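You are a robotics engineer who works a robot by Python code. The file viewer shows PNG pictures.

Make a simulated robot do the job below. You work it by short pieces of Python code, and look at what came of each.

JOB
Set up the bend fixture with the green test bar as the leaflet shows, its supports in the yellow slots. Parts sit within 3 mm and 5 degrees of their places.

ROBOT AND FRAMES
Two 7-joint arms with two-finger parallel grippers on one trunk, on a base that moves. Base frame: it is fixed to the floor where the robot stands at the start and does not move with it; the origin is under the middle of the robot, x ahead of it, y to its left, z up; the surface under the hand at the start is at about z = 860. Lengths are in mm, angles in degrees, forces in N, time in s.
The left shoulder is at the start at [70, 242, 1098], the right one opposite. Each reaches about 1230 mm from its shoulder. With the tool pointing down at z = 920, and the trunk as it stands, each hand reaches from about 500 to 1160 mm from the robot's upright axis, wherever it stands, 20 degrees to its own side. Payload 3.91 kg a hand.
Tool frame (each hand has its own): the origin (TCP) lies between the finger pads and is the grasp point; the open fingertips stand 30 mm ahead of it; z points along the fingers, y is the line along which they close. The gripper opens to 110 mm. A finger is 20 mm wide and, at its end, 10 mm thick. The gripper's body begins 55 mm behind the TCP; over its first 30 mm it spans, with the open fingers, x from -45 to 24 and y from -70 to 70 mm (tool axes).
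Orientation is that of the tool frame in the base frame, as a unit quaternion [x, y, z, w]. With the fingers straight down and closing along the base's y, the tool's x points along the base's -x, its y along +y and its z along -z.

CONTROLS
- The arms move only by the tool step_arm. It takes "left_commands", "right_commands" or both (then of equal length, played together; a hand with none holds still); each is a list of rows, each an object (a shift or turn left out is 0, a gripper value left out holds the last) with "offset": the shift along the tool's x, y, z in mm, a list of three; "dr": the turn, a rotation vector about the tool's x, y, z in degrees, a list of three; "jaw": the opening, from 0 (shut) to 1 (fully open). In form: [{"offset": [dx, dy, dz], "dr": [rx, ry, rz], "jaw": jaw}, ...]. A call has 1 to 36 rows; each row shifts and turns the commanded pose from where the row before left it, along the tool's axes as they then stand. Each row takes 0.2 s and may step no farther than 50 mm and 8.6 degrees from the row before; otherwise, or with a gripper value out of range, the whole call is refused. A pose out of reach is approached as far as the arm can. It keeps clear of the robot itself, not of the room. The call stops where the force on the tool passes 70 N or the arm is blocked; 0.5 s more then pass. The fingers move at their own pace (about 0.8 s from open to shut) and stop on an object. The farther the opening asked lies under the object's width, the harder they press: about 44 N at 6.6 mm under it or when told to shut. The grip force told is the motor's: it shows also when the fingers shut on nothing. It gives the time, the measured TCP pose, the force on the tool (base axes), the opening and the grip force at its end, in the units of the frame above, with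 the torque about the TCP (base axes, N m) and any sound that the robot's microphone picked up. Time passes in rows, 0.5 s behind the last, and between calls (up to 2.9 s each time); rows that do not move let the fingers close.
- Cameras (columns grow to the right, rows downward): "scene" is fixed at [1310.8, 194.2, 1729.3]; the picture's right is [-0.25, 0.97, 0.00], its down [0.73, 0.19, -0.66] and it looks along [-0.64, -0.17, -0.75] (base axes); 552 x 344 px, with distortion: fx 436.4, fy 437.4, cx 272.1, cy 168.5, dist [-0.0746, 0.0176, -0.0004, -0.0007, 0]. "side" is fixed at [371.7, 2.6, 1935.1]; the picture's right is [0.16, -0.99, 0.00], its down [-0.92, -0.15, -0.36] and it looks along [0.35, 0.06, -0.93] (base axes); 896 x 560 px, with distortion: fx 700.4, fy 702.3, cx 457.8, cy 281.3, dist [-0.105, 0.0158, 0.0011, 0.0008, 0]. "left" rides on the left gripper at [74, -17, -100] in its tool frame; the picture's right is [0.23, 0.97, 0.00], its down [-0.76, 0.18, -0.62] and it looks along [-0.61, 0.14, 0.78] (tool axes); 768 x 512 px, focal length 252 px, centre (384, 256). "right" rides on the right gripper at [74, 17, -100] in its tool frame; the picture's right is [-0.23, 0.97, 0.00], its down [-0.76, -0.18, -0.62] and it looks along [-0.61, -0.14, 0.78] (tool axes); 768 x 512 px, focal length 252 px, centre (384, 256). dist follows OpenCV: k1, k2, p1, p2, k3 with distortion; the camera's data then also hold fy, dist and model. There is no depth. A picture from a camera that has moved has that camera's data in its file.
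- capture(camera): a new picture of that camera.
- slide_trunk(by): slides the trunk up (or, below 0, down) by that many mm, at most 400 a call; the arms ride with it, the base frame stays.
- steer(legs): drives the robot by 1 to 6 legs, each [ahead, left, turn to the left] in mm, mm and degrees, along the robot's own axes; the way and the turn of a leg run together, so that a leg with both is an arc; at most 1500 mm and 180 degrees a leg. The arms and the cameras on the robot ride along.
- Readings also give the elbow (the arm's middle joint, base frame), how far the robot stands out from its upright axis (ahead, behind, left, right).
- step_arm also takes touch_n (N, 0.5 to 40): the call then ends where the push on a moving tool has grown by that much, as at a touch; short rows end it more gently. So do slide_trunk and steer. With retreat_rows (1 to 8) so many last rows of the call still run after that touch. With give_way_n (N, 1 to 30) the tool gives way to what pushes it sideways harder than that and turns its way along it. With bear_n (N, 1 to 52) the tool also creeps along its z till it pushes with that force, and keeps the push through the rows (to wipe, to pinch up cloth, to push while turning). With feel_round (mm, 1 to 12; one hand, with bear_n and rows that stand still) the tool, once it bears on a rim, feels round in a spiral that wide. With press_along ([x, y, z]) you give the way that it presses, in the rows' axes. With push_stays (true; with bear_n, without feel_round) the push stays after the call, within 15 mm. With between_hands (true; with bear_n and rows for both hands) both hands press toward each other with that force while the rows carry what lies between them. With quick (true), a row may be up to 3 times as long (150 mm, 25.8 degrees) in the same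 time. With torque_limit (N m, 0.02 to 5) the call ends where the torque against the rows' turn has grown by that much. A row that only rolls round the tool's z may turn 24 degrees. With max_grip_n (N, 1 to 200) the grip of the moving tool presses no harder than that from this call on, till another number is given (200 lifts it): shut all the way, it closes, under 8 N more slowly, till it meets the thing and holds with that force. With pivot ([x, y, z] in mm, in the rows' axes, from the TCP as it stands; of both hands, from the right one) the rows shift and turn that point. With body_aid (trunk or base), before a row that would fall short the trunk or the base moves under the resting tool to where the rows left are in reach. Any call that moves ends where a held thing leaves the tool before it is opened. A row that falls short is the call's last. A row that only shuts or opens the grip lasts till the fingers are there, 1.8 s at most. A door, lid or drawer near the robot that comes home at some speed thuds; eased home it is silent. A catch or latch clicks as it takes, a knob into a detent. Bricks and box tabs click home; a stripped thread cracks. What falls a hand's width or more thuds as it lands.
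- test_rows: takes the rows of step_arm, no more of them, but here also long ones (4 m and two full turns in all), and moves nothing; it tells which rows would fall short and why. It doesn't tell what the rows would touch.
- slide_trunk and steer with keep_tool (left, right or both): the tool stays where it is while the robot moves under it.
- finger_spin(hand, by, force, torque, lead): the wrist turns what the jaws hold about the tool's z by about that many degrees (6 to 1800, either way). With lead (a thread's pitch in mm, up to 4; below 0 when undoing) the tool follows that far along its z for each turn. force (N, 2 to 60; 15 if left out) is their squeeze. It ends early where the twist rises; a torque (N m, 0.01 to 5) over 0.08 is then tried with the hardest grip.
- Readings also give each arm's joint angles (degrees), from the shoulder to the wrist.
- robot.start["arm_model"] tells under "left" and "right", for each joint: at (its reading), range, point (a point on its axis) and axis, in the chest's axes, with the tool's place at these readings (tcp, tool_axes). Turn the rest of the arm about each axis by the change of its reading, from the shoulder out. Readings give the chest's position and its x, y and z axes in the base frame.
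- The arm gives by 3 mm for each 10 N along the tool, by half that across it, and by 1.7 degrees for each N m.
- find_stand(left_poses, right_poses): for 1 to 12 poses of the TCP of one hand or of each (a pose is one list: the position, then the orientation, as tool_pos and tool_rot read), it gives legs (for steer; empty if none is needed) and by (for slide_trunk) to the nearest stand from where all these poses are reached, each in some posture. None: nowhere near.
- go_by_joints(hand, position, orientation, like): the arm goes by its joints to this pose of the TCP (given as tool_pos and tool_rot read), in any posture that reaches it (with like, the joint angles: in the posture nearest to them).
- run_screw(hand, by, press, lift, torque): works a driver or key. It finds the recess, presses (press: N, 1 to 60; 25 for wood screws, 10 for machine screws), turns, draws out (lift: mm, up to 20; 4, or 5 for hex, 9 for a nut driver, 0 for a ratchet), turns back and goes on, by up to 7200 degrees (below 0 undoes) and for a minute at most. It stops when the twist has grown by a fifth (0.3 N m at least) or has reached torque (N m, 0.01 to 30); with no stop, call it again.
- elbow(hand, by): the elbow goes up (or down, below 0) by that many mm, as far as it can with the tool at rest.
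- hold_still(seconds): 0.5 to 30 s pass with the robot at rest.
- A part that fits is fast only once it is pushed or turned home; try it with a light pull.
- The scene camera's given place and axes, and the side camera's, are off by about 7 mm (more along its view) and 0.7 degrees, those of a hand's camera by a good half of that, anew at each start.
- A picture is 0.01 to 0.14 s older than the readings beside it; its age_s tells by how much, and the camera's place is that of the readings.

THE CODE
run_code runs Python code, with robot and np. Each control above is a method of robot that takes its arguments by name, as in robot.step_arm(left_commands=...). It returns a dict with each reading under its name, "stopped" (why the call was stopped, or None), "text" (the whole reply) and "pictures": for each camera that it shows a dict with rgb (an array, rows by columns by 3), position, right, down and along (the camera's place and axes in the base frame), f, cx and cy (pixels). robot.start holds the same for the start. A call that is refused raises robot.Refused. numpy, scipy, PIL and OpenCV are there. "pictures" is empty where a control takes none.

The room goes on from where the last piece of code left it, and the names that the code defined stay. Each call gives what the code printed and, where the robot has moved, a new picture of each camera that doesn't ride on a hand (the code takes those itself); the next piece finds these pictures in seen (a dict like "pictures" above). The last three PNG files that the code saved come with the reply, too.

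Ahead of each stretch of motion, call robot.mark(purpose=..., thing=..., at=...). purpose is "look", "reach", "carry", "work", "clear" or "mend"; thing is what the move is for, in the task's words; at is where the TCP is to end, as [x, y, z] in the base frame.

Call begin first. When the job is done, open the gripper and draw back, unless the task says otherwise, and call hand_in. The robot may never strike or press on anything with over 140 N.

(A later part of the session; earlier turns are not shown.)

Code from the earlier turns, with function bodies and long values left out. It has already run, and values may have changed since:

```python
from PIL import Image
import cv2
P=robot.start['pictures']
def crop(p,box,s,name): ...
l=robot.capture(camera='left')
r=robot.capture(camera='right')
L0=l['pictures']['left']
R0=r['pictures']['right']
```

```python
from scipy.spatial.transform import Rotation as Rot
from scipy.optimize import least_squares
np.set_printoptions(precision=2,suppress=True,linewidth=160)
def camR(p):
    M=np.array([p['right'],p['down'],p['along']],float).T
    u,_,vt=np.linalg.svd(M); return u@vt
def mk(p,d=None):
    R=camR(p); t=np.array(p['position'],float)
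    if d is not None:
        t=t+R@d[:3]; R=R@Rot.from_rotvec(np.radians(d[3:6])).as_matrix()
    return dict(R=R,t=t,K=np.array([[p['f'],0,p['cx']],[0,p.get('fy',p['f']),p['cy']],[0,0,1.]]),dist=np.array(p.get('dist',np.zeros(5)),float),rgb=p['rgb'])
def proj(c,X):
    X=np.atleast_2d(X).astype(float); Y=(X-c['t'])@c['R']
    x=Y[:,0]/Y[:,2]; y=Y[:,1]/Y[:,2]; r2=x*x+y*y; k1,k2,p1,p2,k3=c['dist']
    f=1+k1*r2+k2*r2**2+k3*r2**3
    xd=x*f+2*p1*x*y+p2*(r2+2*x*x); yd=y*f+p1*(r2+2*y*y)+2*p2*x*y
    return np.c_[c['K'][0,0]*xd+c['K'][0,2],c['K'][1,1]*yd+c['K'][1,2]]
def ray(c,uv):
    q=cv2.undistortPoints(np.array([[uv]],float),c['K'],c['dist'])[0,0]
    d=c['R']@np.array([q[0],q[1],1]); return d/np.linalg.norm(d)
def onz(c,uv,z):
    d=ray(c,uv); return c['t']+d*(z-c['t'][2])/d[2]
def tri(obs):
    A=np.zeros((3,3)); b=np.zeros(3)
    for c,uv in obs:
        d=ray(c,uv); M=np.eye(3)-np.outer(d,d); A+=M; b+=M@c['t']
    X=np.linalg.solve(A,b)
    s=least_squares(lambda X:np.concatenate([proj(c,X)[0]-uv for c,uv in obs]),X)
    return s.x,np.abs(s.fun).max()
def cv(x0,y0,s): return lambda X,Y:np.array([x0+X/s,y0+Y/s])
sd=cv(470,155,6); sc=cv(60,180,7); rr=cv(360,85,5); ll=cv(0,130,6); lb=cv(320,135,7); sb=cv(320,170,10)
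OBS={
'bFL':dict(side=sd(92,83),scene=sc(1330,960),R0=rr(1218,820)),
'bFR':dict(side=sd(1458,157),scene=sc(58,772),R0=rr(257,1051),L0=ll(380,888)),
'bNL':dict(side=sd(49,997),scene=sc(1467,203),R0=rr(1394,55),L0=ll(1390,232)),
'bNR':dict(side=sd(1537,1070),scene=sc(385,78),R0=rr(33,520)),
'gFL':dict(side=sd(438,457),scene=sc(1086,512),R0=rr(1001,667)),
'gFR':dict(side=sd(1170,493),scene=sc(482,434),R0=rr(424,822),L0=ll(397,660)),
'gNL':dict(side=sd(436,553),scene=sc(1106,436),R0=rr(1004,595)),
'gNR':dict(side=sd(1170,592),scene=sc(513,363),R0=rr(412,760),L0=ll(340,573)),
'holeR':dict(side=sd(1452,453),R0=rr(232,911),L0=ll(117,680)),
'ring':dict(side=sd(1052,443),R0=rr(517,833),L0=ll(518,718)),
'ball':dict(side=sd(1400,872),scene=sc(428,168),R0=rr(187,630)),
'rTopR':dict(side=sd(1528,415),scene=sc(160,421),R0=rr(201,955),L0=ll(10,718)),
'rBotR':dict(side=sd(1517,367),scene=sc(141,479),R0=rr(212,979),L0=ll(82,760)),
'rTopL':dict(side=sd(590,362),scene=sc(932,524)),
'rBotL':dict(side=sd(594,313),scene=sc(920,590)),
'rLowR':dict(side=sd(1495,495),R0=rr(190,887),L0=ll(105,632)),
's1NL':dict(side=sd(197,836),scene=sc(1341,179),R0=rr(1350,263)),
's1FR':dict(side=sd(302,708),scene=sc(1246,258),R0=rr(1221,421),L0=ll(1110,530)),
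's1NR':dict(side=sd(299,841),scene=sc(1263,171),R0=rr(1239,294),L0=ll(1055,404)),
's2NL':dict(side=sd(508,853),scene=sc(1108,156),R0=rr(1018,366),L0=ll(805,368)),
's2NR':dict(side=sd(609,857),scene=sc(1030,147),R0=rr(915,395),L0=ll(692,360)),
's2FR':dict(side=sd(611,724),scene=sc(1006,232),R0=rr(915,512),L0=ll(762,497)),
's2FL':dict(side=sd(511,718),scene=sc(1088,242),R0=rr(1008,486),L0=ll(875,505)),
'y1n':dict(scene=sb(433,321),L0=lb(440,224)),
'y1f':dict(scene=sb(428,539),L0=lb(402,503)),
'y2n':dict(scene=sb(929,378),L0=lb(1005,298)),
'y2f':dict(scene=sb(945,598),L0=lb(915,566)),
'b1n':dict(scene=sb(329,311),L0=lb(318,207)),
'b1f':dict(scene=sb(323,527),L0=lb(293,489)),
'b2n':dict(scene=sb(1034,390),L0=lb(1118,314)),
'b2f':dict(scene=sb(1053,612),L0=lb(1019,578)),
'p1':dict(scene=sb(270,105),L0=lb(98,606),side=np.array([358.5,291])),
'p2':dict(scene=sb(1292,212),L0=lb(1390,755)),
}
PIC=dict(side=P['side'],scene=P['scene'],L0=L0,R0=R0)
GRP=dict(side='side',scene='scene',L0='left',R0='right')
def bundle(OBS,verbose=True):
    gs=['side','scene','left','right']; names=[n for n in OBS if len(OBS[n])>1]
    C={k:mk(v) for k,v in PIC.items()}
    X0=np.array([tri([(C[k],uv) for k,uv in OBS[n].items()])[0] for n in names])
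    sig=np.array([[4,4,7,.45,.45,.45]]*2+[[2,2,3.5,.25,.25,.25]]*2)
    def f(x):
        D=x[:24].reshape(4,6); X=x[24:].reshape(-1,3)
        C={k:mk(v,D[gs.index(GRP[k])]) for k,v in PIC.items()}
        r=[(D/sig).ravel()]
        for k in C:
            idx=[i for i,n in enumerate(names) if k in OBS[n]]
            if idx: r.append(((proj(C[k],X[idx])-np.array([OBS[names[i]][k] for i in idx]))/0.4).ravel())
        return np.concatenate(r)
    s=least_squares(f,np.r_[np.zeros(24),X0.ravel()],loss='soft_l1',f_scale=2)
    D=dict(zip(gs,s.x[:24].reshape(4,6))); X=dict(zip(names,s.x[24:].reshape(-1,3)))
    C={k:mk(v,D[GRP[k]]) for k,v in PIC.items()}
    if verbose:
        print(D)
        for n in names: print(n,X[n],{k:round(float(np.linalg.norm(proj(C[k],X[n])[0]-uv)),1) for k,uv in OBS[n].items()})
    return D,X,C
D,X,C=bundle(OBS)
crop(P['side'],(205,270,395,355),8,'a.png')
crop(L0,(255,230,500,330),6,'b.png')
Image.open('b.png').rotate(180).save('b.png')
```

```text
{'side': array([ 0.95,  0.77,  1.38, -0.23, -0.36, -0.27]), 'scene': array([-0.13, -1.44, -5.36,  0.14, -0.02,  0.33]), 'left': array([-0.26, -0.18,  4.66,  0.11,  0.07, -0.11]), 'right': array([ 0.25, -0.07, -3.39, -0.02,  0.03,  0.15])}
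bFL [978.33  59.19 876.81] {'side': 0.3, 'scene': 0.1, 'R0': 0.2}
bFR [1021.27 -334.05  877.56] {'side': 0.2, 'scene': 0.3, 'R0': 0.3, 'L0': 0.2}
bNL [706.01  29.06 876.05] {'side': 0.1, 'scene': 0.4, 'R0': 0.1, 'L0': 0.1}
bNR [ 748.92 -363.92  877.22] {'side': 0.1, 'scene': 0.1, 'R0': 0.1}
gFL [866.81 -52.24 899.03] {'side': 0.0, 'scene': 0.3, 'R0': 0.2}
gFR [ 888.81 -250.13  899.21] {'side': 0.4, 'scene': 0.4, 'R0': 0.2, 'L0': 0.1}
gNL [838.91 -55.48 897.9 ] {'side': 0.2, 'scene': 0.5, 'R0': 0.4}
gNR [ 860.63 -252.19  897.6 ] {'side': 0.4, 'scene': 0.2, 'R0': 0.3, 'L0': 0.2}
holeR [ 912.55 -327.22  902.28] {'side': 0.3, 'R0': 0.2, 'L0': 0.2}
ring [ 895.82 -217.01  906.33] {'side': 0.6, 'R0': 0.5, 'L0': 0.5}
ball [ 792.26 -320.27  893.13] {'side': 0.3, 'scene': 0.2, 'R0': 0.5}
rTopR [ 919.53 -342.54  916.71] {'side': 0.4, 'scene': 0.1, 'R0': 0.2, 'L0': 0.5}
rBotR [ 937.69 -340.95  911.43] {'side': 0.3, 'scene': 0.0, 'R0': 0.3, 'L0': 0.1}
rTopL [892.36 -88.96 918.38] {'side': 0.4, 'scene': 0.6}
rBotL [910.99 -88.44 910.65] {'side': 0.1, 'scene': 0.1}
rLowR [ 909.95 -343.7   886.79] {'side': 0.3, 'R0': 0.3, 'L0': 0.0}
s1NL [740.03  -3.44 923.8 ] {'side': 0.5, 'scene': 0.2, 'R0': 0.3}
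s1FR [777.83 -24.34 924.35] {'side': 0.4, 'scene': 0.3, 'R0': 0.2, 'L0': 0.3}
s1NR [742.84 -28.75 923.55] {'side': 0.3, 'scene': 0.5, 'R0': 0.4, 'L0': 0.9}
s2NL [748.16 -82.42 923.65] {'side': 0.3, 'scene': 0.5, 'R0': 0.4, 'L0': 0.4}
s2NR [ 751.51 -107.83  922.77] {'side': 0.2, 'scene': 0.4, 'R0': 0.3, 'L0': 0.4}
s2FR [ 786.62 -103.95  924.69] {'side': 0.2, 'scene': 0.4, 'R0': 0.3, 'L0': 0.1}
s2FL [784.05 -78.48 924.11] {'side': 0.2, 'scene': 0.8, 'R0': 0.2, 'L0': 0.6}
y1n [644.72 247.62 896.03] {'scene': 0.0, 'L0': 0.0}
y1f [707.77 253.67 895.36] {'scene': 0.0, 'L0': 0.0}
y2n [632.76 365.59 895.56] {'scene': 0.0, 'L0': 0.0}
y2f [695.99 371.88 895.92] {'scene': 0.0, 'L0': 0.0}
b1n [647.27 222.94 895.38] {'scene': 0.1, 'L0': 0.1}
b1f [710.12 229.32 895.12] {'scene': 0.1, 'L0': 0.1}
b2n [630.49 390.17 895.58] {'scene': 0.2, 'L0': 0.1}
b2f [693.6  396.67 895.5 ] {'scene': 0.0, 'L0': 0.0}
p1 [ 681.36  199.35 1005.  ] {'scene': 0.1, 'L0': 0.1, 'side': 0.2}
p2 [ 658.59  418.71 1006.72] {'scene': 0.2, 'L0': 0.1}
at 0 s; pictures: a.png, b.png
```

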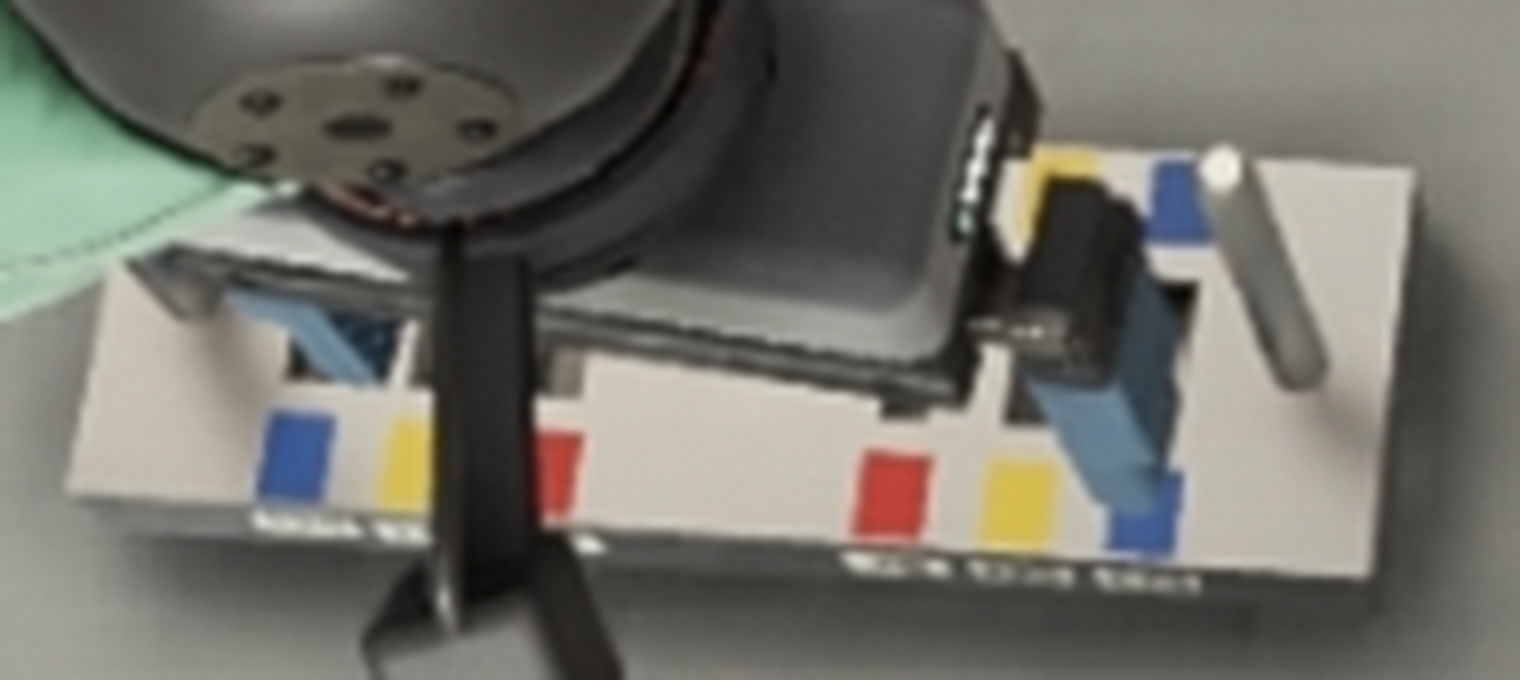

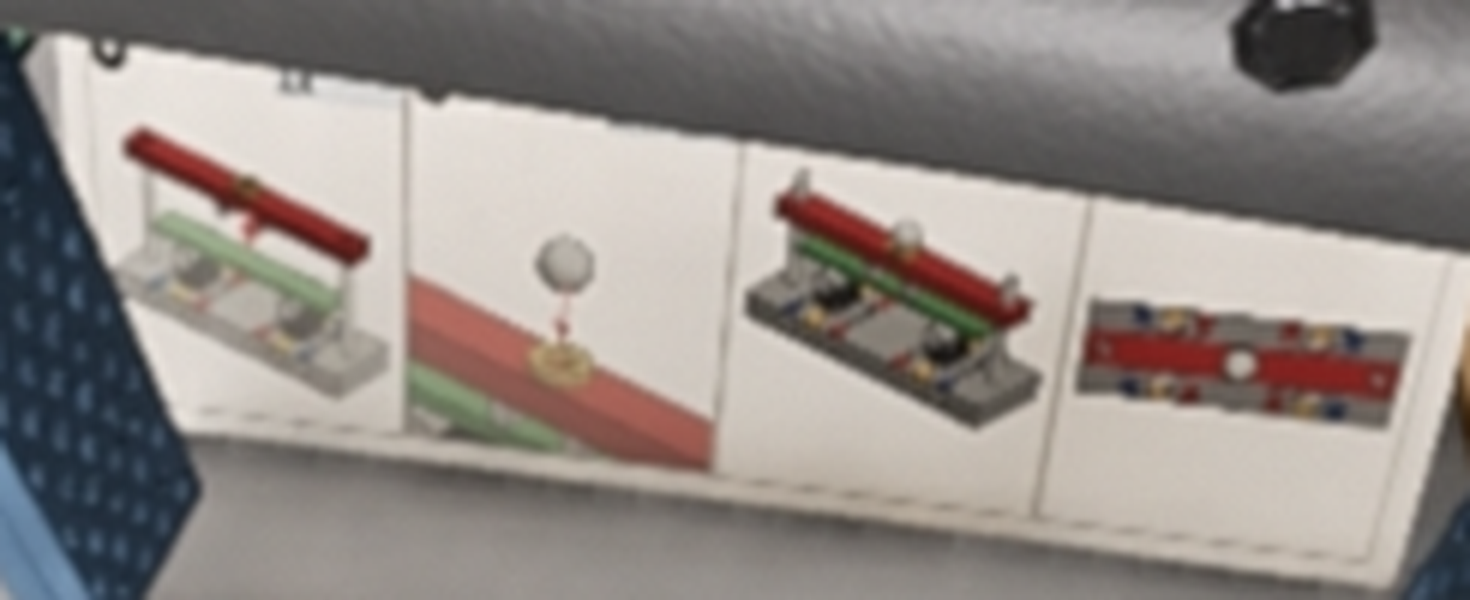

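```python
S0=robot.start
def pose(s,h): return np.array(s[h+'_tool_pos'],float),Rot.from_quat(s[h+'_tool_rot']).as_matrix()
print(S0['right_tool_rot'],S0['right_tool_pos'], l.keys())
for h,k in (('left','L0'),('right','R0')):
    p,R=pose(S0,h); c=mk(PIC[k])
    print(h,R.T@(c['t']-p)); print((R.T@c['R']).round(4).tolist())
    T=np.array([[10,55,30],[-10,55,30],[10,-55,30],[-10,-55,30]])
    print(proj(c,p+T@R.T).tolist(),proj(C[k],p+T@R.T).tolist())
def multi(items,name,cols=2):
    ims=[]
    for p,box,s in items:
        im=Image.fromarray(p['rgb'] if isinstance(p,dict) else p).crop(box); ims.append(im.resize((int(im.width*s),int(im.height*s)),Image.BICUBIC))
    w=max(i.width for i in ims); h=max(i.height for i in ims); rows=(len(ims)+cols-1)//cols
    o=Image.new('RGB',(w*cols,h*rows))
    for i,im in enumerate(ims): o.paste(im,((i%cols)*w,(i//cols)*h))
    o.save(name)
multi([(R0,(260,210,330,270),10),(R0,(460,170,530,230),10),(L0,(240,165,310,225),10),(L0,(450,210,520,270),10)],'a.png')
# leaflet corners
print('leaflet TR',tri([(C['side'],np.array([469.7,83.5])),(C['scene'],np.array([262,250.]))]))
print('leaflet TL',tri([(C['side'],np.array([182.5,66])),(C['scene'],np.array([529,289.]))]))
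print('leaflet BR',tri([(C['side'],np.array([460.6,254.8])),(C['R0'],np.array([641,166.]))]))
print('table corner',tri([(C['side'],np.array([751,449.5])),(C['R0'],np.array([293.2,73.2])),(C['scene'],np.array([128,144.5]))]))
```

```text
[-0.001, 1.0, -0.001, -0.001] [661.3, -314.7, 1174.3] dict_keys(['stopped', 'text', 'taken', 'pictures'])
left [  73.04  -19.16 -100.86]
[[0.2266, -0.7621, -0.6066], [0.974, 0.175, 0.144], [-0.0036, -0.6234, 0.7819]]
[[479.8333555724409, 221.69829839263087], [465.72063171008296, 247.7741394587634], [291.4771031295393, 181.8328937945052], [291.3380842776891, 213.98743109952417]] [[483.0120180949075, 221.61180875376283], [468.1999769160325, 248.46130399569586], [288.5334614776937, 179.83935874958598], [288.5386222196531, 213.22268704455846]]
right [ 74.06  17.55 -99.09]
[[-0.2293, -0.7606, -0.6074], [0.9733, -0.1804, -0.1416], [-0.0019, -0.6237, 0.7817]]
[[479.4233390565089, 183.74365404876642], [479.4073423615752, 215.88613299114266], [289.61182076614625, 224.59464049124398], [303.8098122692524, 250.59307320641693]] [[476.28972723973783, 185.32591312186872], [476.5776140082462, 216.58512069578376], [291.04978066379107, 225.54551344348647], [304.9079835759667, 250.9229269672653]]
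leaflet TR (array([ 965.09,   86.78, 1128.28]), np.float64(0.04377978865852583))
leaflet TL (array([ 935.03,  500.63, 1128.16]), np.float64(0.0987989318215341))
leaflet BR (array([816.36,  75.3 , 868.69]), np.float64(0.12525359823729332))
table corner (array([ 575.66, -417.4 ,  859.91]), np.float64(1.0752685502052373))
at 0 s; pictures: a.png
```

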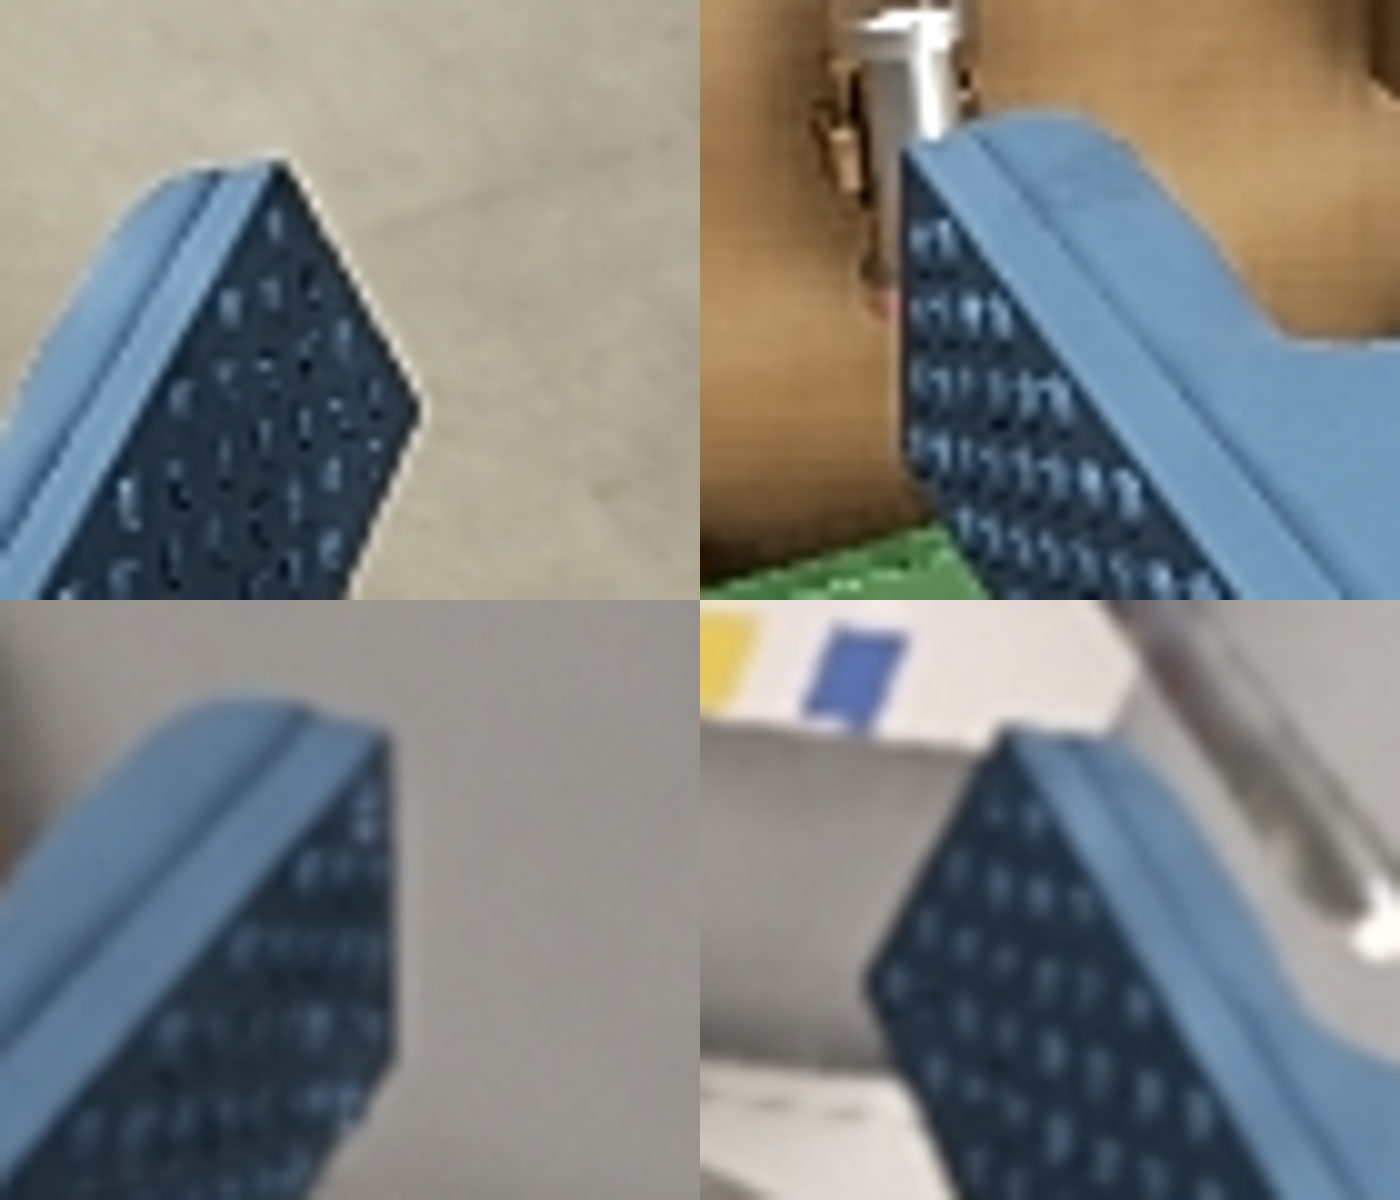

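```python
TOOL={'L0':pose(S0,'left'),'R0':pose(S0,'right')}
FING=[('R0',[10,55,30],(480.4,184.7)),('R0',[-10,55,30],(480.3,216.5)),('R0',[10,-55,30],(288.3,226.0)),('R0',[-10,-55,30],(302.2,251.0)),
('L0',[10,-55,30],(279,178.3)),('L0',[-10,-55,30],(279.8,211)),('L0',[10,55,30],(480.8,223)),('L0',[-10,55,30],(466.3,248.3))]
s2=cv(205,270,8)
OBS['y1n']['side']=s2(1019,505); OBS['b2n']['side']=s2(296,457); OBS['p1']['side']=s2(1222,168)
OBS['r1n']=dict(side=s2(892,497),scene=sb(537,333),L0=lb(561,239))
OBS['fNL']=dict(side=s2(66,489),L0=lb(1340,295))
OBS['fNR']=dict(side=s2(1368,574),L0=lb(95,125))
OBS['fFR']=dict(side=s2(1415,169),scene=sb(124,535))
def bundle(OBS,verbose=True,show=None):
    gs=['side','scene','left','right']; names=[n for n in OBS if len(OBS[n])>1]
    C={k:mk(v) for k,v in PIC.items()}
    X0=np.array([tri([(C[k],uv) for k,uv in OBS[n].items()])[0] for n in names])
    sig=np.array([[4,4,9,.45,.45,.45]]*2+[[2.5,2.5,6,.3,.3,.3]]*2)
    IDX={k:[i for i,n in enumerate(names) if k in OBS[n]] for k in PIC}
    UV={k:np.array([OBS[names[i]][k] for i in IDX[k]]) for k in PIC}
    def f(x):
        D=x[:24].reshape(4,6); X=x[24:].reshape(-1,3)
        C={k:mk(v,D[gs.index(GRP[k])]) for k,v in PIC.items()}
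        r=[(D/sig).ravel()]
        for k in C:
            if IDX[k]: r.append(((proj(C[k],X[IDX[k]])-UV[k])/0.4).ravel())
        for k,T,uv in FING:
            p,R=TOOL[k]; r.append((proj(C[k],p+R@np.array(T))[0]-uv)/0.8)
        return np.concatenate(r)
    s=least_squares(f,np.r_[np.zeros(24),X0.ravel()],loss='soft_l1',f_scale=2)
    D=dict(zip(gs,s.x[:24].reshape(4,6))); X=dict(zip(names,s.x[24:].reshape(-1,3)))
    C={k:mk(v,D[GRP[k]]) for k,v in PIC.items()}
    if verbose:
        print(D)
        for n in names:
            if show is None or show in OBS[n]: print(n,X[n],{k:round(float(np.linalg.norm(proj(C[k],X[n])[0]-uv)),1) for k,uv in OBS[n].items()})
    return D,X,C
D,X,C=bundle(OBS)
Rz=lambda a:Rot.from_euler('z',a,degrees=True).as_matrix()
Ry=lambda a:Rot.from_euler('y',a,degrees=True).as_matrix()
Rx=lambda a:Rot.from_euler('x',a,degrees=True).as_matrix()
RD=np.array([[-1,0,0],[0,1,0],[0,0,-1.]]).T
RG=np.array([[0,1,0],[1,0,0],[0,0,-1.]]).T   # tool x -> +y, closing along x
def row(p0,R0_,p1,R1,jaw=None):
    d=dict(offset=(R0_.T@(np.array(p1)-p0)).tolist(),dr=Rot.from_matrix(R0_.T@R1).as_rotvec(degrees=True).tolist())
    if jaw is not None: d['jaw']=float(jaw)
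    return d
def test(h,s,wps):
    p,R=pose(s,h); rows=[]
    for q,Q in wps: rows.append(row(p,R,q,Q)); p,R=np.array(q,float),Q
    print(robot.test_rows(**{h+'_commands':rows})['text'])
test('right',S0,[([759,-14,1010],Rz(6.2)@RG),([759,-14,930],Rz(6.2)@RG),([759,-14,1075],Rz(6.2)@RG),([665,370,1075],Rz(5.7)@RG),([665,370,935],Rz(5.7)@RG),([665,370,1075],Rz(5.7)@RG),([768,-93,1000],Rz(6.2)@Rx(-10)@RG),([768,-93,930],Rz(6.2)@Rx(-10)@RG),([768,-93,1075],Rz(6.2)@Rx(-10)@RG),([676,250,1075],Rz(6.2)@Rx(-10)@RG),([676,250,935],Rz(6.2)@Rx(-10)@RG)])
test('left',S0,[([560,620,1150],RD)])
```

```text
{'side': array([-0.26,  1.31,  2.19, -0.13, -0.35, -0.32]), 'scene': array([  0.13,   0.52, -10.58,  -0.13,   0.01,   0.26]), 'left': array([ 2.66, -0.38,  9.33,  0.22,  0.09, -0.19]), 'right': array([-0.01, -1.04,  1.67, -0.11,  0.07,  0.12])}
bFL [983.76  61.14 869.93] {'side': 0.4, 'scene': 0.2, 'R0': 0.2}
bFR [1027.57 -334.94  870.39] {'side': 0.2, 'scene': 0.3, 'R0': 0.3, 'L0': 0.1}
bNL [709.5   30.61 868.67] {'side': 0.2, 'scene': 0.5, 'R0': 0.1, 'L0': 0.1}
bNR [ 753.27 -365.21  869.48] {'side': 0.1, 'scene': 0.0, 'R0': 0.1}
gFL [871.5  -51.18 892.19] {'side': 0.1, 'scene': 0.4, 'R0': 0.2}
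gFR [ 893.9  -250.45  892.28] {'side': 0.4, 'scene': 0.3, 'R0': 0.2, 'L0': 0.1}
gNL [843.41 -54.46 890.99] {'side': 0.2, 'scene': 0.5, 'R0': 0.4}
gNR [ 865.5  -252.55  890.68] {'side': 0.3, 'scene': 0.2, 'R0': 0.3, 'L0': 0.2}
holeR [ 917.83 -328.03  895.48] {'side': 0.3, 'R0': 0.2, 'L0': 0.2}
ring [ 900.95 -217.06  899.4 ] {'side': 0.6, 'R0': 0.5, 'L0': 0.5}
ball [ 796.82 -321.17  885.77] {'side': 0.3, 'scene': 0.2, 'R0': 0.5}
rTopR [ 924.91 -343.49  909.97] {'side': 0.3, 'scene': 0.1, 'R0': 0.2, 'L0': 0.4}
rBotR [ 943.24 -341.89  904.63] {'side': 0.3, 'scene': 0.1, 'R0': 0.3, 'L0': 0.2}
rTopL [897.21 -88.16 911.73] {'side': 0.4, 'scene': 0.6}
rBotL [915.99 -87.63 903.96] {'side': 0.1, 'scene': 0.1}
rLowR [ 915.2  -344.62  879.92] {'side': 0.3, 'R0': 0.3, 'L0': 0.0}
s1NL [743.74  -2.12 916.95] {'side': 0.4, 'scene': 0.2, 'R0': 0.3}
s1FR [781.85 -23.08 917.46] {'side': 0.5, 'scene': 0.2, 'R0': 0.2, 'L0': 0.3}
s1NR [746.61 -27.58 916.65] {'side': 0.3, 'scene': 0.5, 'R0': 0.4, 'L0': 0.9}
s2NL [752.   -81.65 916.83] {'side': 0.3, 'scene': 0.5, 'R0': 0.4, 'L0': 0.4}
s2NR [ 755.4  -107.25  915.97] {'side': 0.1, 'scene': 0.3, 'R0': 0.3, 'L0': 0.4}
s2FR [ 790.78 -103.28  917.89] {'side': 0.2, 'scene': 0.4, 'R0': 0.3, 'L0': 0.1}
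s2FL [788.17 -77.63 917.28] {'side': 0.2, 'scene': 0.8, 'R0': 0.2, 'L0': 0.5}
y1n [647.04 251.1  888.47] {'scene': 0.0, 'L0': 0.2, 'side': 0.2}
y1f [710.68 257.32 888.14] {'scene': 0.0, 'L0': 0.0}
y2n [634.91 370.16 888.24] {'scene': 0.0, 'L0': 0.0}
y2f [698.59 376.53 888.71] {'scene': 0.0, 'L0': 0.0}
b1n [649.81 226.26 888.  ] {'scene': 0.1, 'L0': 0.1}
b1f [713.1  232.76 887.89] {'scene': 0.1, 'L0': 0.1}
b2n [632.52 395.03 888.21] {'scene': 0.1, 'L0': 0.2, 'side': 0.1}
b2f [696.13 401.53 888.28] {'scene': 0.0, 'L0': 0.0}
p1 [684.09 202.65 999.2 ] {'scene': 0.2, 'L0': 0.1, 'side': 0.2}
p2 [ 660.75  423.4  1000.93] {'scene': 0.2, 'L0': 0.1}
r1n [644.4  276.08 888.32] {'side': 0.1, 'scene': 0.0, 'L0': 0.1}
fNL [619.37 441.22 883.19] {'side': 0.1, 'L0': 0.0}
fNR [644.08 180.59 889.02] {'side': 0.2, 'L0': 0.1}
fFR [727.39 188.28 889.1 ] {'side': 0.1, 'scene': 0.1}
right hand would fall short: row 4, 5, 6, 7, 10, 11 (row 4: the arm would meet the other arm; short by 108.0 mm and 0.0 degrees; another posture of the arm reaches the last pose; with body_aid the robot looks for a place from which the rows are in reach)
every row is in reach
at 0 s; pictures: scene, side
```

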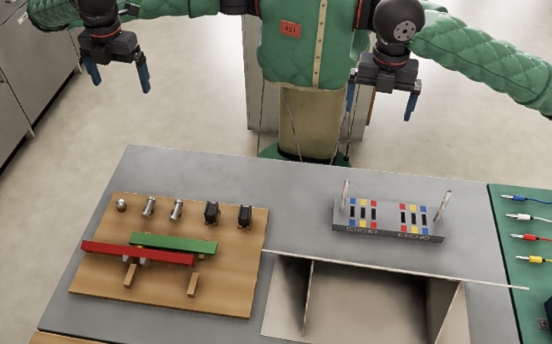

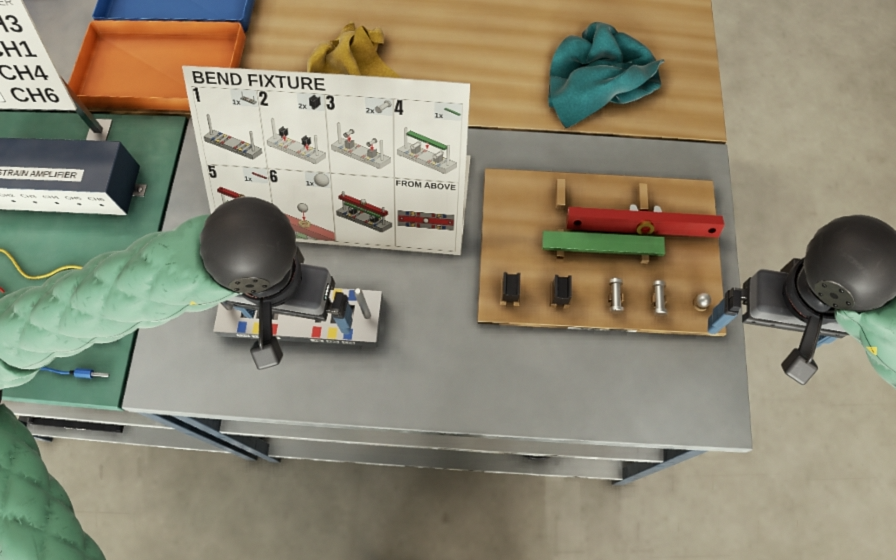

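```python
def test2(s,wl,wr):
    out={}
    for h,wps in (('left',wl),('right',wr)):
        p,R=pose(s,h); rows=[]
        for i in range(max(len(wl),len(wr))):
            q,Q=wps[min(i,len(wps)-1)]; rows.append(row(p,R,q,Q)); p,R=np.array(q,float),Q
        out[h+'_commands']=rows
    print(robot.test_rows(**out)['text'])
WL=[([560,620,1150],RD)]
G=Rz(6.2)@RG; GT=Rz(6.2)@Rx(-10)@RG
print(GT)
test2(S0,WL,[([759,-14,1010],G),([759,-14,930],G),([759,-14,1075],G),([665,373,1075],G),([665,373,935],G),([665,373,1075],G),([768,-93,1000],GT),([768,-93,930],GT),([768,-93,1075],GT),([676,250,1075],GT),([676,250,935],GT)])
# beam: pick from above (18 deg tilt), then horizontal
GB=Rz(6.2)@Ry(18)@RG
print(GB)
GH=Rz(5.7)@np.array([[0,-1,0],[0,0,-1],[1,0,0.]]).T
print(GH,np.linalg.det(GH))
M1=Rz(-84)@Ry(45)@RG
test2(S0,WL,[([900,-170,1000],GB),([910,-170,915],GB),([880,-170,1050],GB),([720,-100,1080],M1),([670,100,1080],GH),([660,265,1050],GH),([660,265,960],GH)])
```

```text
[[-0.11  0.99  0.02]
 [ 0.98  0.11 -0.17]
 [-0.17  0.   -0.98]]
every row is in reach
[[-0.11  0.95 -0.31]
 [ 0.99  0.1  -0.03]
 [ 0.   -0.31 -0.95]]
[[ 0.1  0.   1. ]
 [-1.   0.   0.1]
 [ 0.  -1.   0. ]] 1.0
every row is in reach
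at 0 s; pictures: scene, side
```

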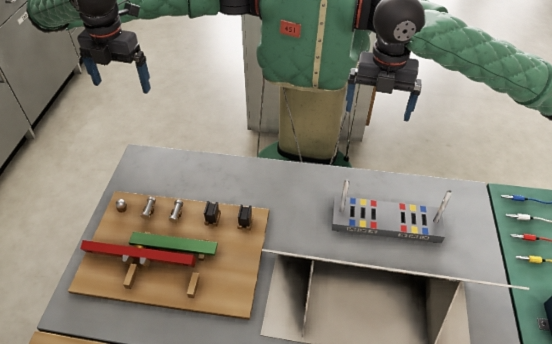

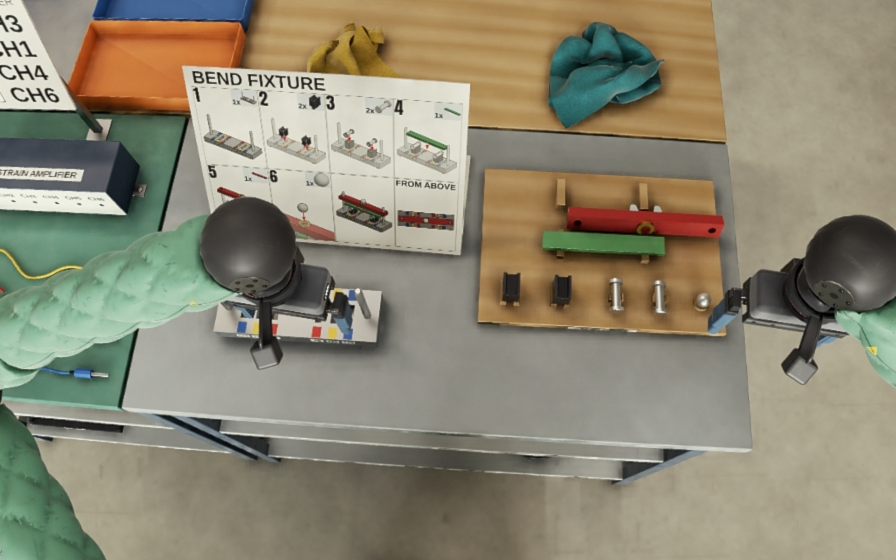

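```python
from scipy.spatial.transform import Slerp
from scipy.ndimage import gaussian_filter1d
ST=S0
CMD={h:pose(S0,h) for h in ('left','right')}
def dense(p0,R0_,wps,rnd=25):
    Ps=[np.array(p0,float)]+[np.array(w[0],float) for w in wps]; Rs=[R0_]+[w[1] for w in wps]
    L=[0]
    for i in range(1,len(Ps)):
        a=np.degrees(Rot.from_matrix(Rs[i-1].T@Rs[i]).magnitude())
        L.append(L[-1]+max(np.linalg.norm(Ps[i]-Ps[i-1]),a*50/8.6,1e-3))
    L=np.array(L); Ps=np.array(Ps); sl=Slerp(L,Rot.from_matrix(Rs))
    lin=lambda s:np.array([np.interp(s,L,Ps[:,j]) for j in range(3)])
    def at(s):
        s=min(max(s,0),L[-1]); p=lin(s)
        for i in range(1,len(L)-1):
            r=min(rnd,(L[i]-L[i-1])/2,(L[i+1]-L[i])/2)
            if r>0 and abs(s-L[i])<r:
                t=(s-L[i]+r)/(2*r); p=(1-t)**2*lin(L[i]-r)+2*t*(1-t)*Ps[i]+t*t*lin(L[i]+r)
        return p,sl(s).as_matrix()
    return L[-1],at
def profile(Lt,v,n=None):
    def w(n): 
        i=np.arange(n); return np.minimum(1,np.minimum((i+1)/3,(n-i)/3.5))
    if n is None:
        n=1
        while w(n).sum()*v<Lt: n+=1
    return np.cumsum(w(n))/w(n).sum()*Lt
def mkrows(h,wps,v=42,jaw=None,n=None,rnd=25,jaw_from=0):
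    p,R=CMD[h]; Lt,at=dense(p,R,wps,rnd); rows=[]
    ss=profile(Lt,v,n)
    for s in ss:
        q,Q=at(s); rows.append(row(p,R,q,Q,None if jaw is None or s<jaw_from else jaw/110)); p,R=q,Q
    return rows
def report(s,h='right'):
    p,R=pose(s,h); e=Rot.from_matrix(R@CMD[h][1].T).as_rotvec(degrees=True)
    print('t',s['time'],'stop:',s['stopped'],'| pos',p,'err',p-CMD[h][0],e,'F',s[h+'_ft_force'],'T',s[h+'_wrist_torque'],'open',s[h+'_opening'],'grip',s[h+'_grasp_force'],'J',s[h+'_joint angles'])
    for ln in s['text'].split('\n'):
        if 'sound' in ln or 'heard' in ln or 'short' in ln: print('  ',ln)
def go(wps,h='right',v=42,jaw=None,rnd=25,jaw_from=0,extra=0,**kw):
    global ST
    rows=mkrows(h,wps,v,jaw,None,rnd,jaw_from)+[{}]*extra
    assert len(rows)<=36,len(rows)
    ST=robot.step_arm(**{h+'_commands':rows},**kw)
    CMD[h]=(np.array(wps[-1][0],float),wps[-1][1]); report(ST,h)
    if ST['stopped']: CMD[h]=pose(ST,h)
    return ST
def snap(name,h='right'):
    p=robot.capture(camera=h)['pictures'][h]; PIC[name]=p; GRP[name]=h
    if h in('left','right'): TOOL[name]=pose(ST,h)
    C[name]=mk(p,D[h]); return p
G=Rz(6.3)@RG
wr=[([762.8,-12.6,990],G)]; wl=[([560,620,1150],RD)]
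rr_=mkrows('right',wr,42,60); rl_=mkrows('left',wl,42,None,n=len(rr_)); print(len(rr_))
robot.mark(purpose='reach',thing='first support',at=[762.8,-12.6,990])
ST=robot.step_arm(left_commands=rl_,right_commands=rr_)
CMD['right']=(np.array(wr[0][0],float),G); CMD['left']=(np.array(wl[0][0],float),RD)
print(ST['text']); report(ST); report(ST,'left')
crop(snap('R1'),(0,0,768,512),2,'r.png'); crop(snap('L1','left'),(0,0,768,512),2,'l.png')
```

```text
14
time: 4.0
left_tool_pos: [559.6, 619.5, 1152.5]
left_tool_rot: [-0.001, 1.0, -0.001, 0.0]
left_ft_force: [-1.0, 0.1, 0.3]
left_wrist_torque: [0.01, 0.02, -0.03]
left_opening: 109.8
left_grasp_force: 0.1
left_joint angles: [101.5, 86.5, -73.1, 110.2, -79.0, 116.0, -153.6]
left_elbow: [136.5, 780.2, 1123.3]
right_tool_pos: [761.9, -13.3, 991.9]
right_tool_rot: [0.667, 0.745, 0.001, -0.001]
right_ft_force: [0.0, 0.2, 0.8]
right_wrist_torque: [-0.01, 0.01, -0.01]
right_opening: 60.1
right_grasp_force: 0.0
right_joint angles: [98.1, 29.6, -90.6, 100.4, -82.9, 91.5, -25.4]
right_elbow: [552.9, -481.0, 1165.5]
left joints allow a turn about the tool's z of: [10.0, -320.0]
right joints allow a turn about the tool's z of: [200.0, -140.0]
trunk travel left (down, up): [-543.0, 397.0]
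robot x, y, heading: [0.3, 0.3, 0.2]
stands out: [820.0, 270.0, 863.0, 549.0]
chest position: [8.5, 3.9, 1096.1]
chest axes: [[1.0, 0.0001, -0.0081], [-0.0001, 1.0, -0.0035], [0.0081, 0.0035, 1.0]]
t 4.0 stop: None | pos [761.9 -13.3 991.9] err [-0.9 -0.7  1.9] [0.16 0.01 0.02] F [0.0, 0.2, 0.8] T [-0.01, 0.01, -0.01] open 60.1 grip 0.0 J [98.1, 29.6, -90.6, 100.4, -82.9, 91.5, -25.4]
t 4.0 stop: None | pos [ 559.6  619.5 1152.5] err [-0.4 -0.5  2.5] [-0.11  0.    0.11] F [-1.0, 0.1, 0.3] T [0.01, 0.02, -0.03] open 109.8 grip 0.1 J [101.5, 86.5, -73.1, 110.2, -79.0, 116.0, -153.6]
at 4 s; pictures: scene, side, r.png, l.png
```

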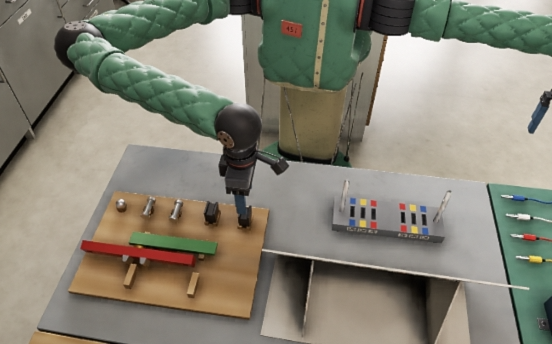

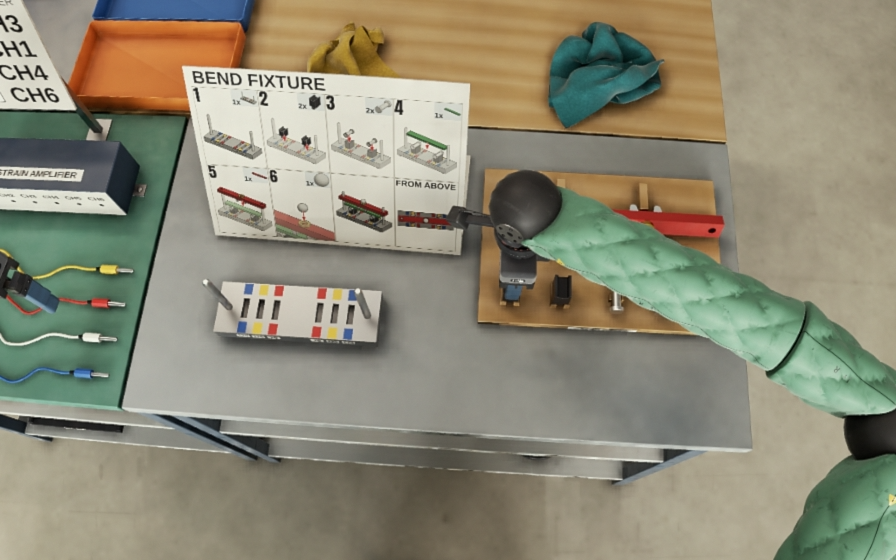

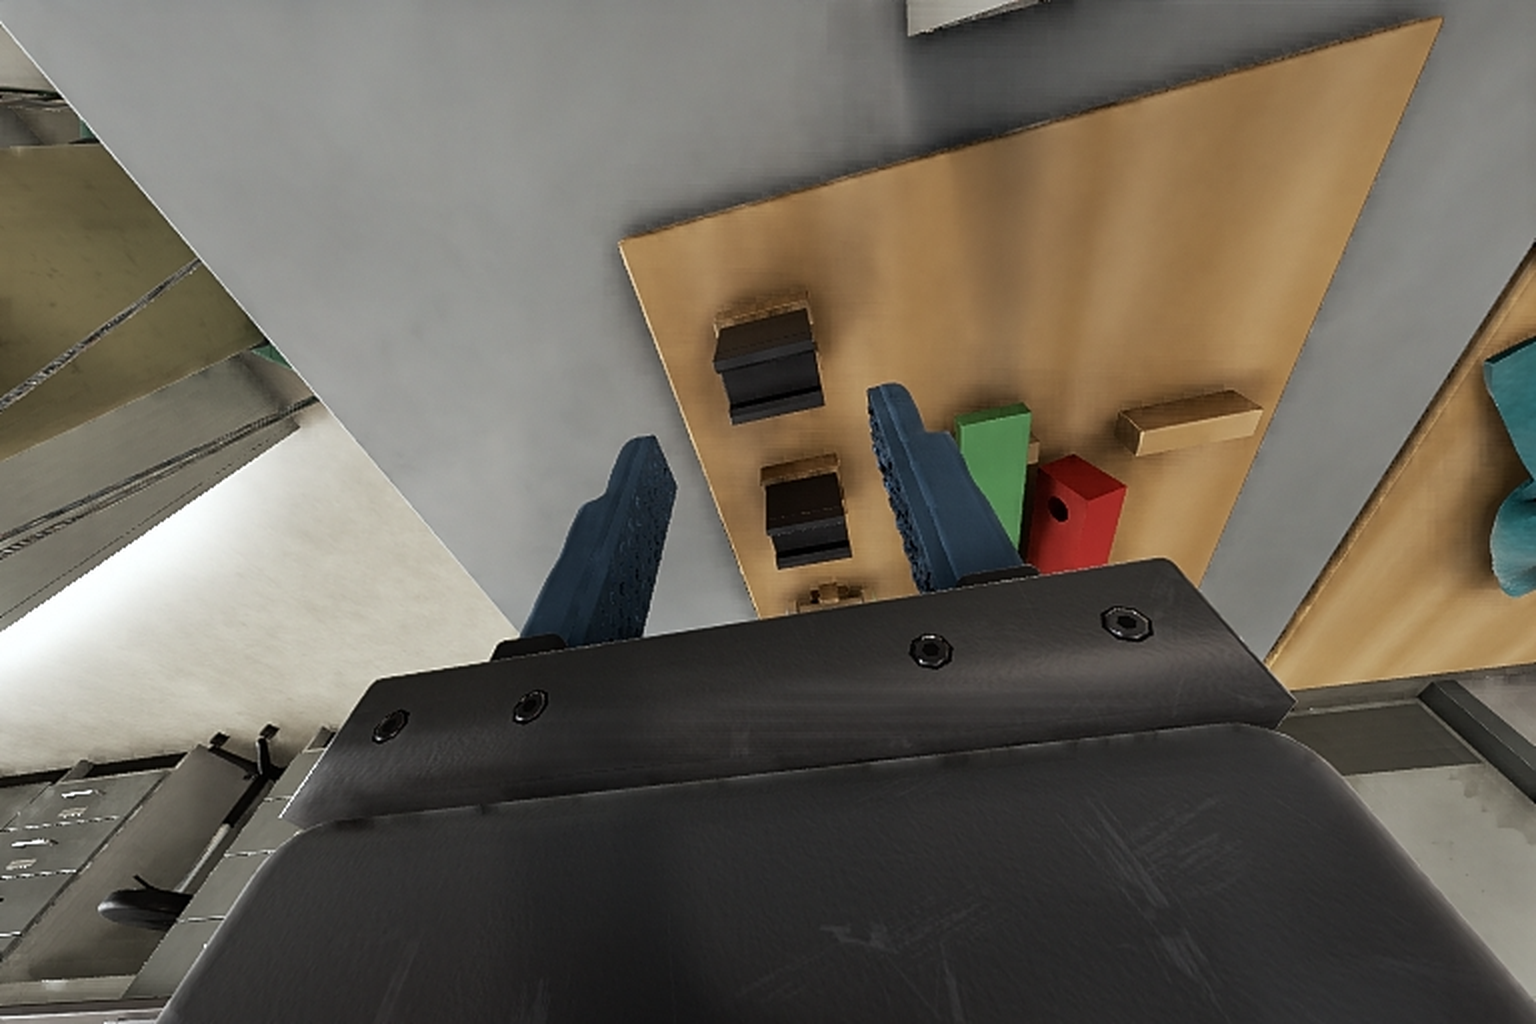

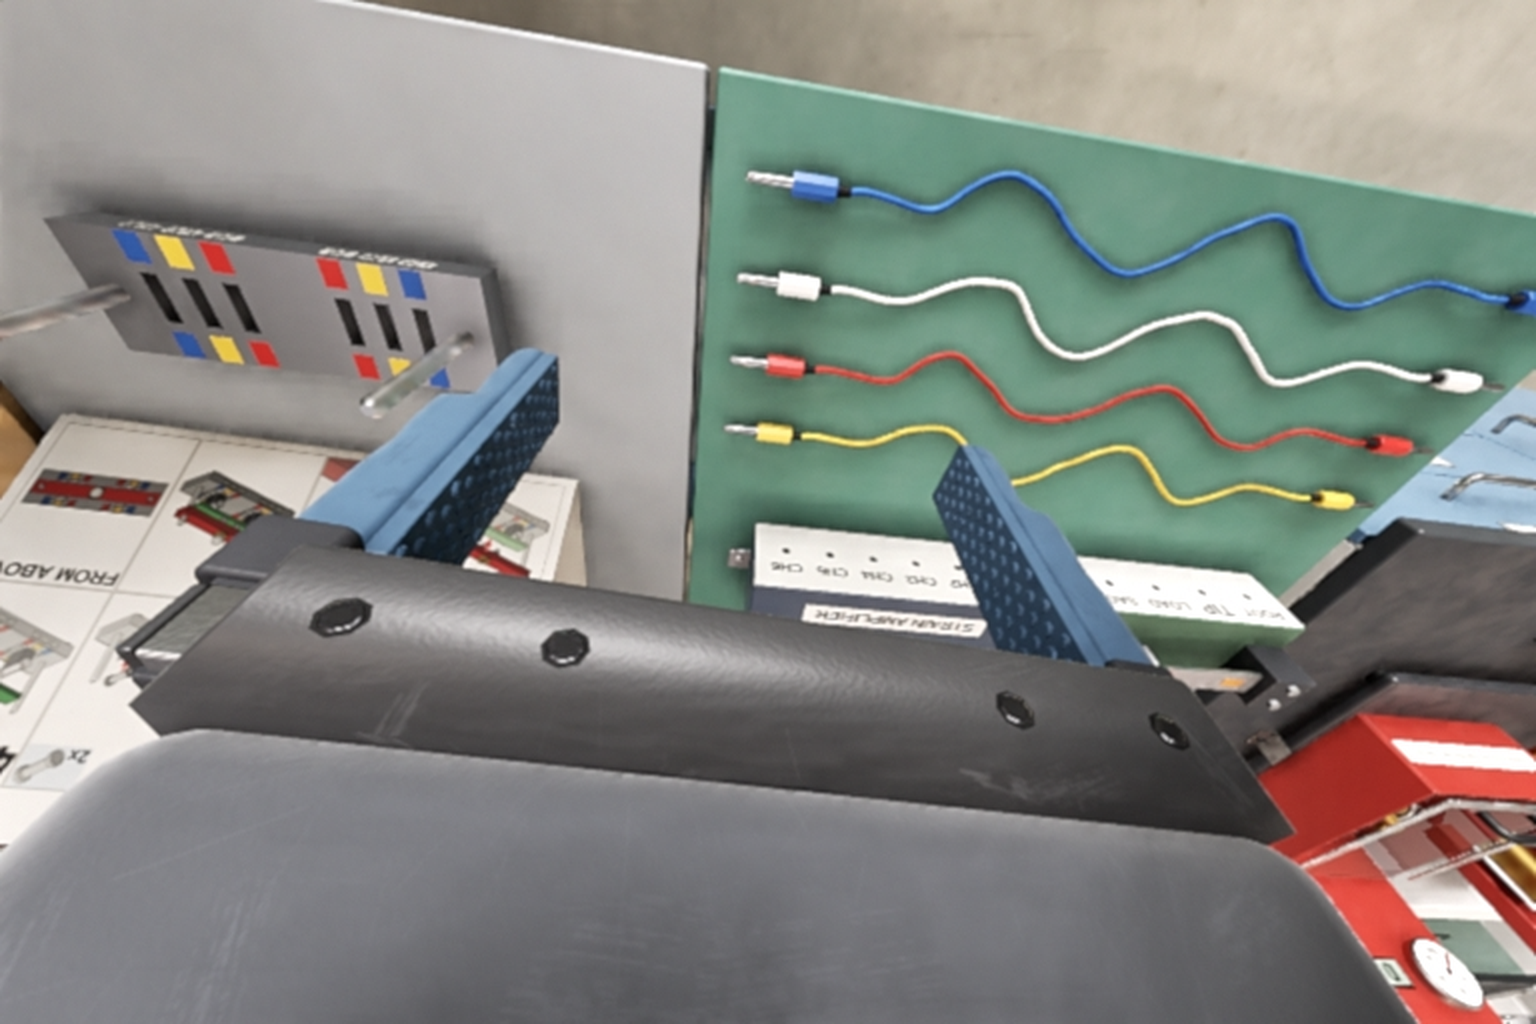

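```python
def gam(p,g=0.6): return (255*(p['rgb']/255.)**g).astype(np.uint8)
def overlay(k,box,s,name,pts=None,lines=None,g=1.0):
    im=Image.fromarray(gam(PIC[k],g)).crop(box); im=np.array(im.resize((int(im.width*s),int(im.height*s)),Image.BICUBIC))
    f=lambda X_:(proj(C[k],X_)-np.array(box[:2]))*s
    if pts is not None:
        for q in f(np.array(pts)): cv2.drawMarker(im,tuple(int(round(a)) for a in q),(0,255,255),cv2.MARKER_CROSS,9,1)
    for ln in lines or []:
        cv2.polylines(im,[np.round(f(np.array(ln))).astype(np.int32)],False,(0,255,0),1,cv2.LINE_AA)
    Image.fromarray(im).save(name)
PIC['side1']=seen['side']; GRP['side1']='side'; C['side1']=mk(seen['side'],D['side'])
overlay('R1',(300,110,460,300),7,'a.png',[X[n] for n in X if n[0] in 'sb' and n not in('b1n','b1f','b2n','b2f')],g=0.55)
overlay('side1',(195,270,395,355),8,'b.png')
overlay('L1',(10,95,260,220),6,'c.png')
```

```text
at 4 s; pictures: a.png, b.png, c.png
```

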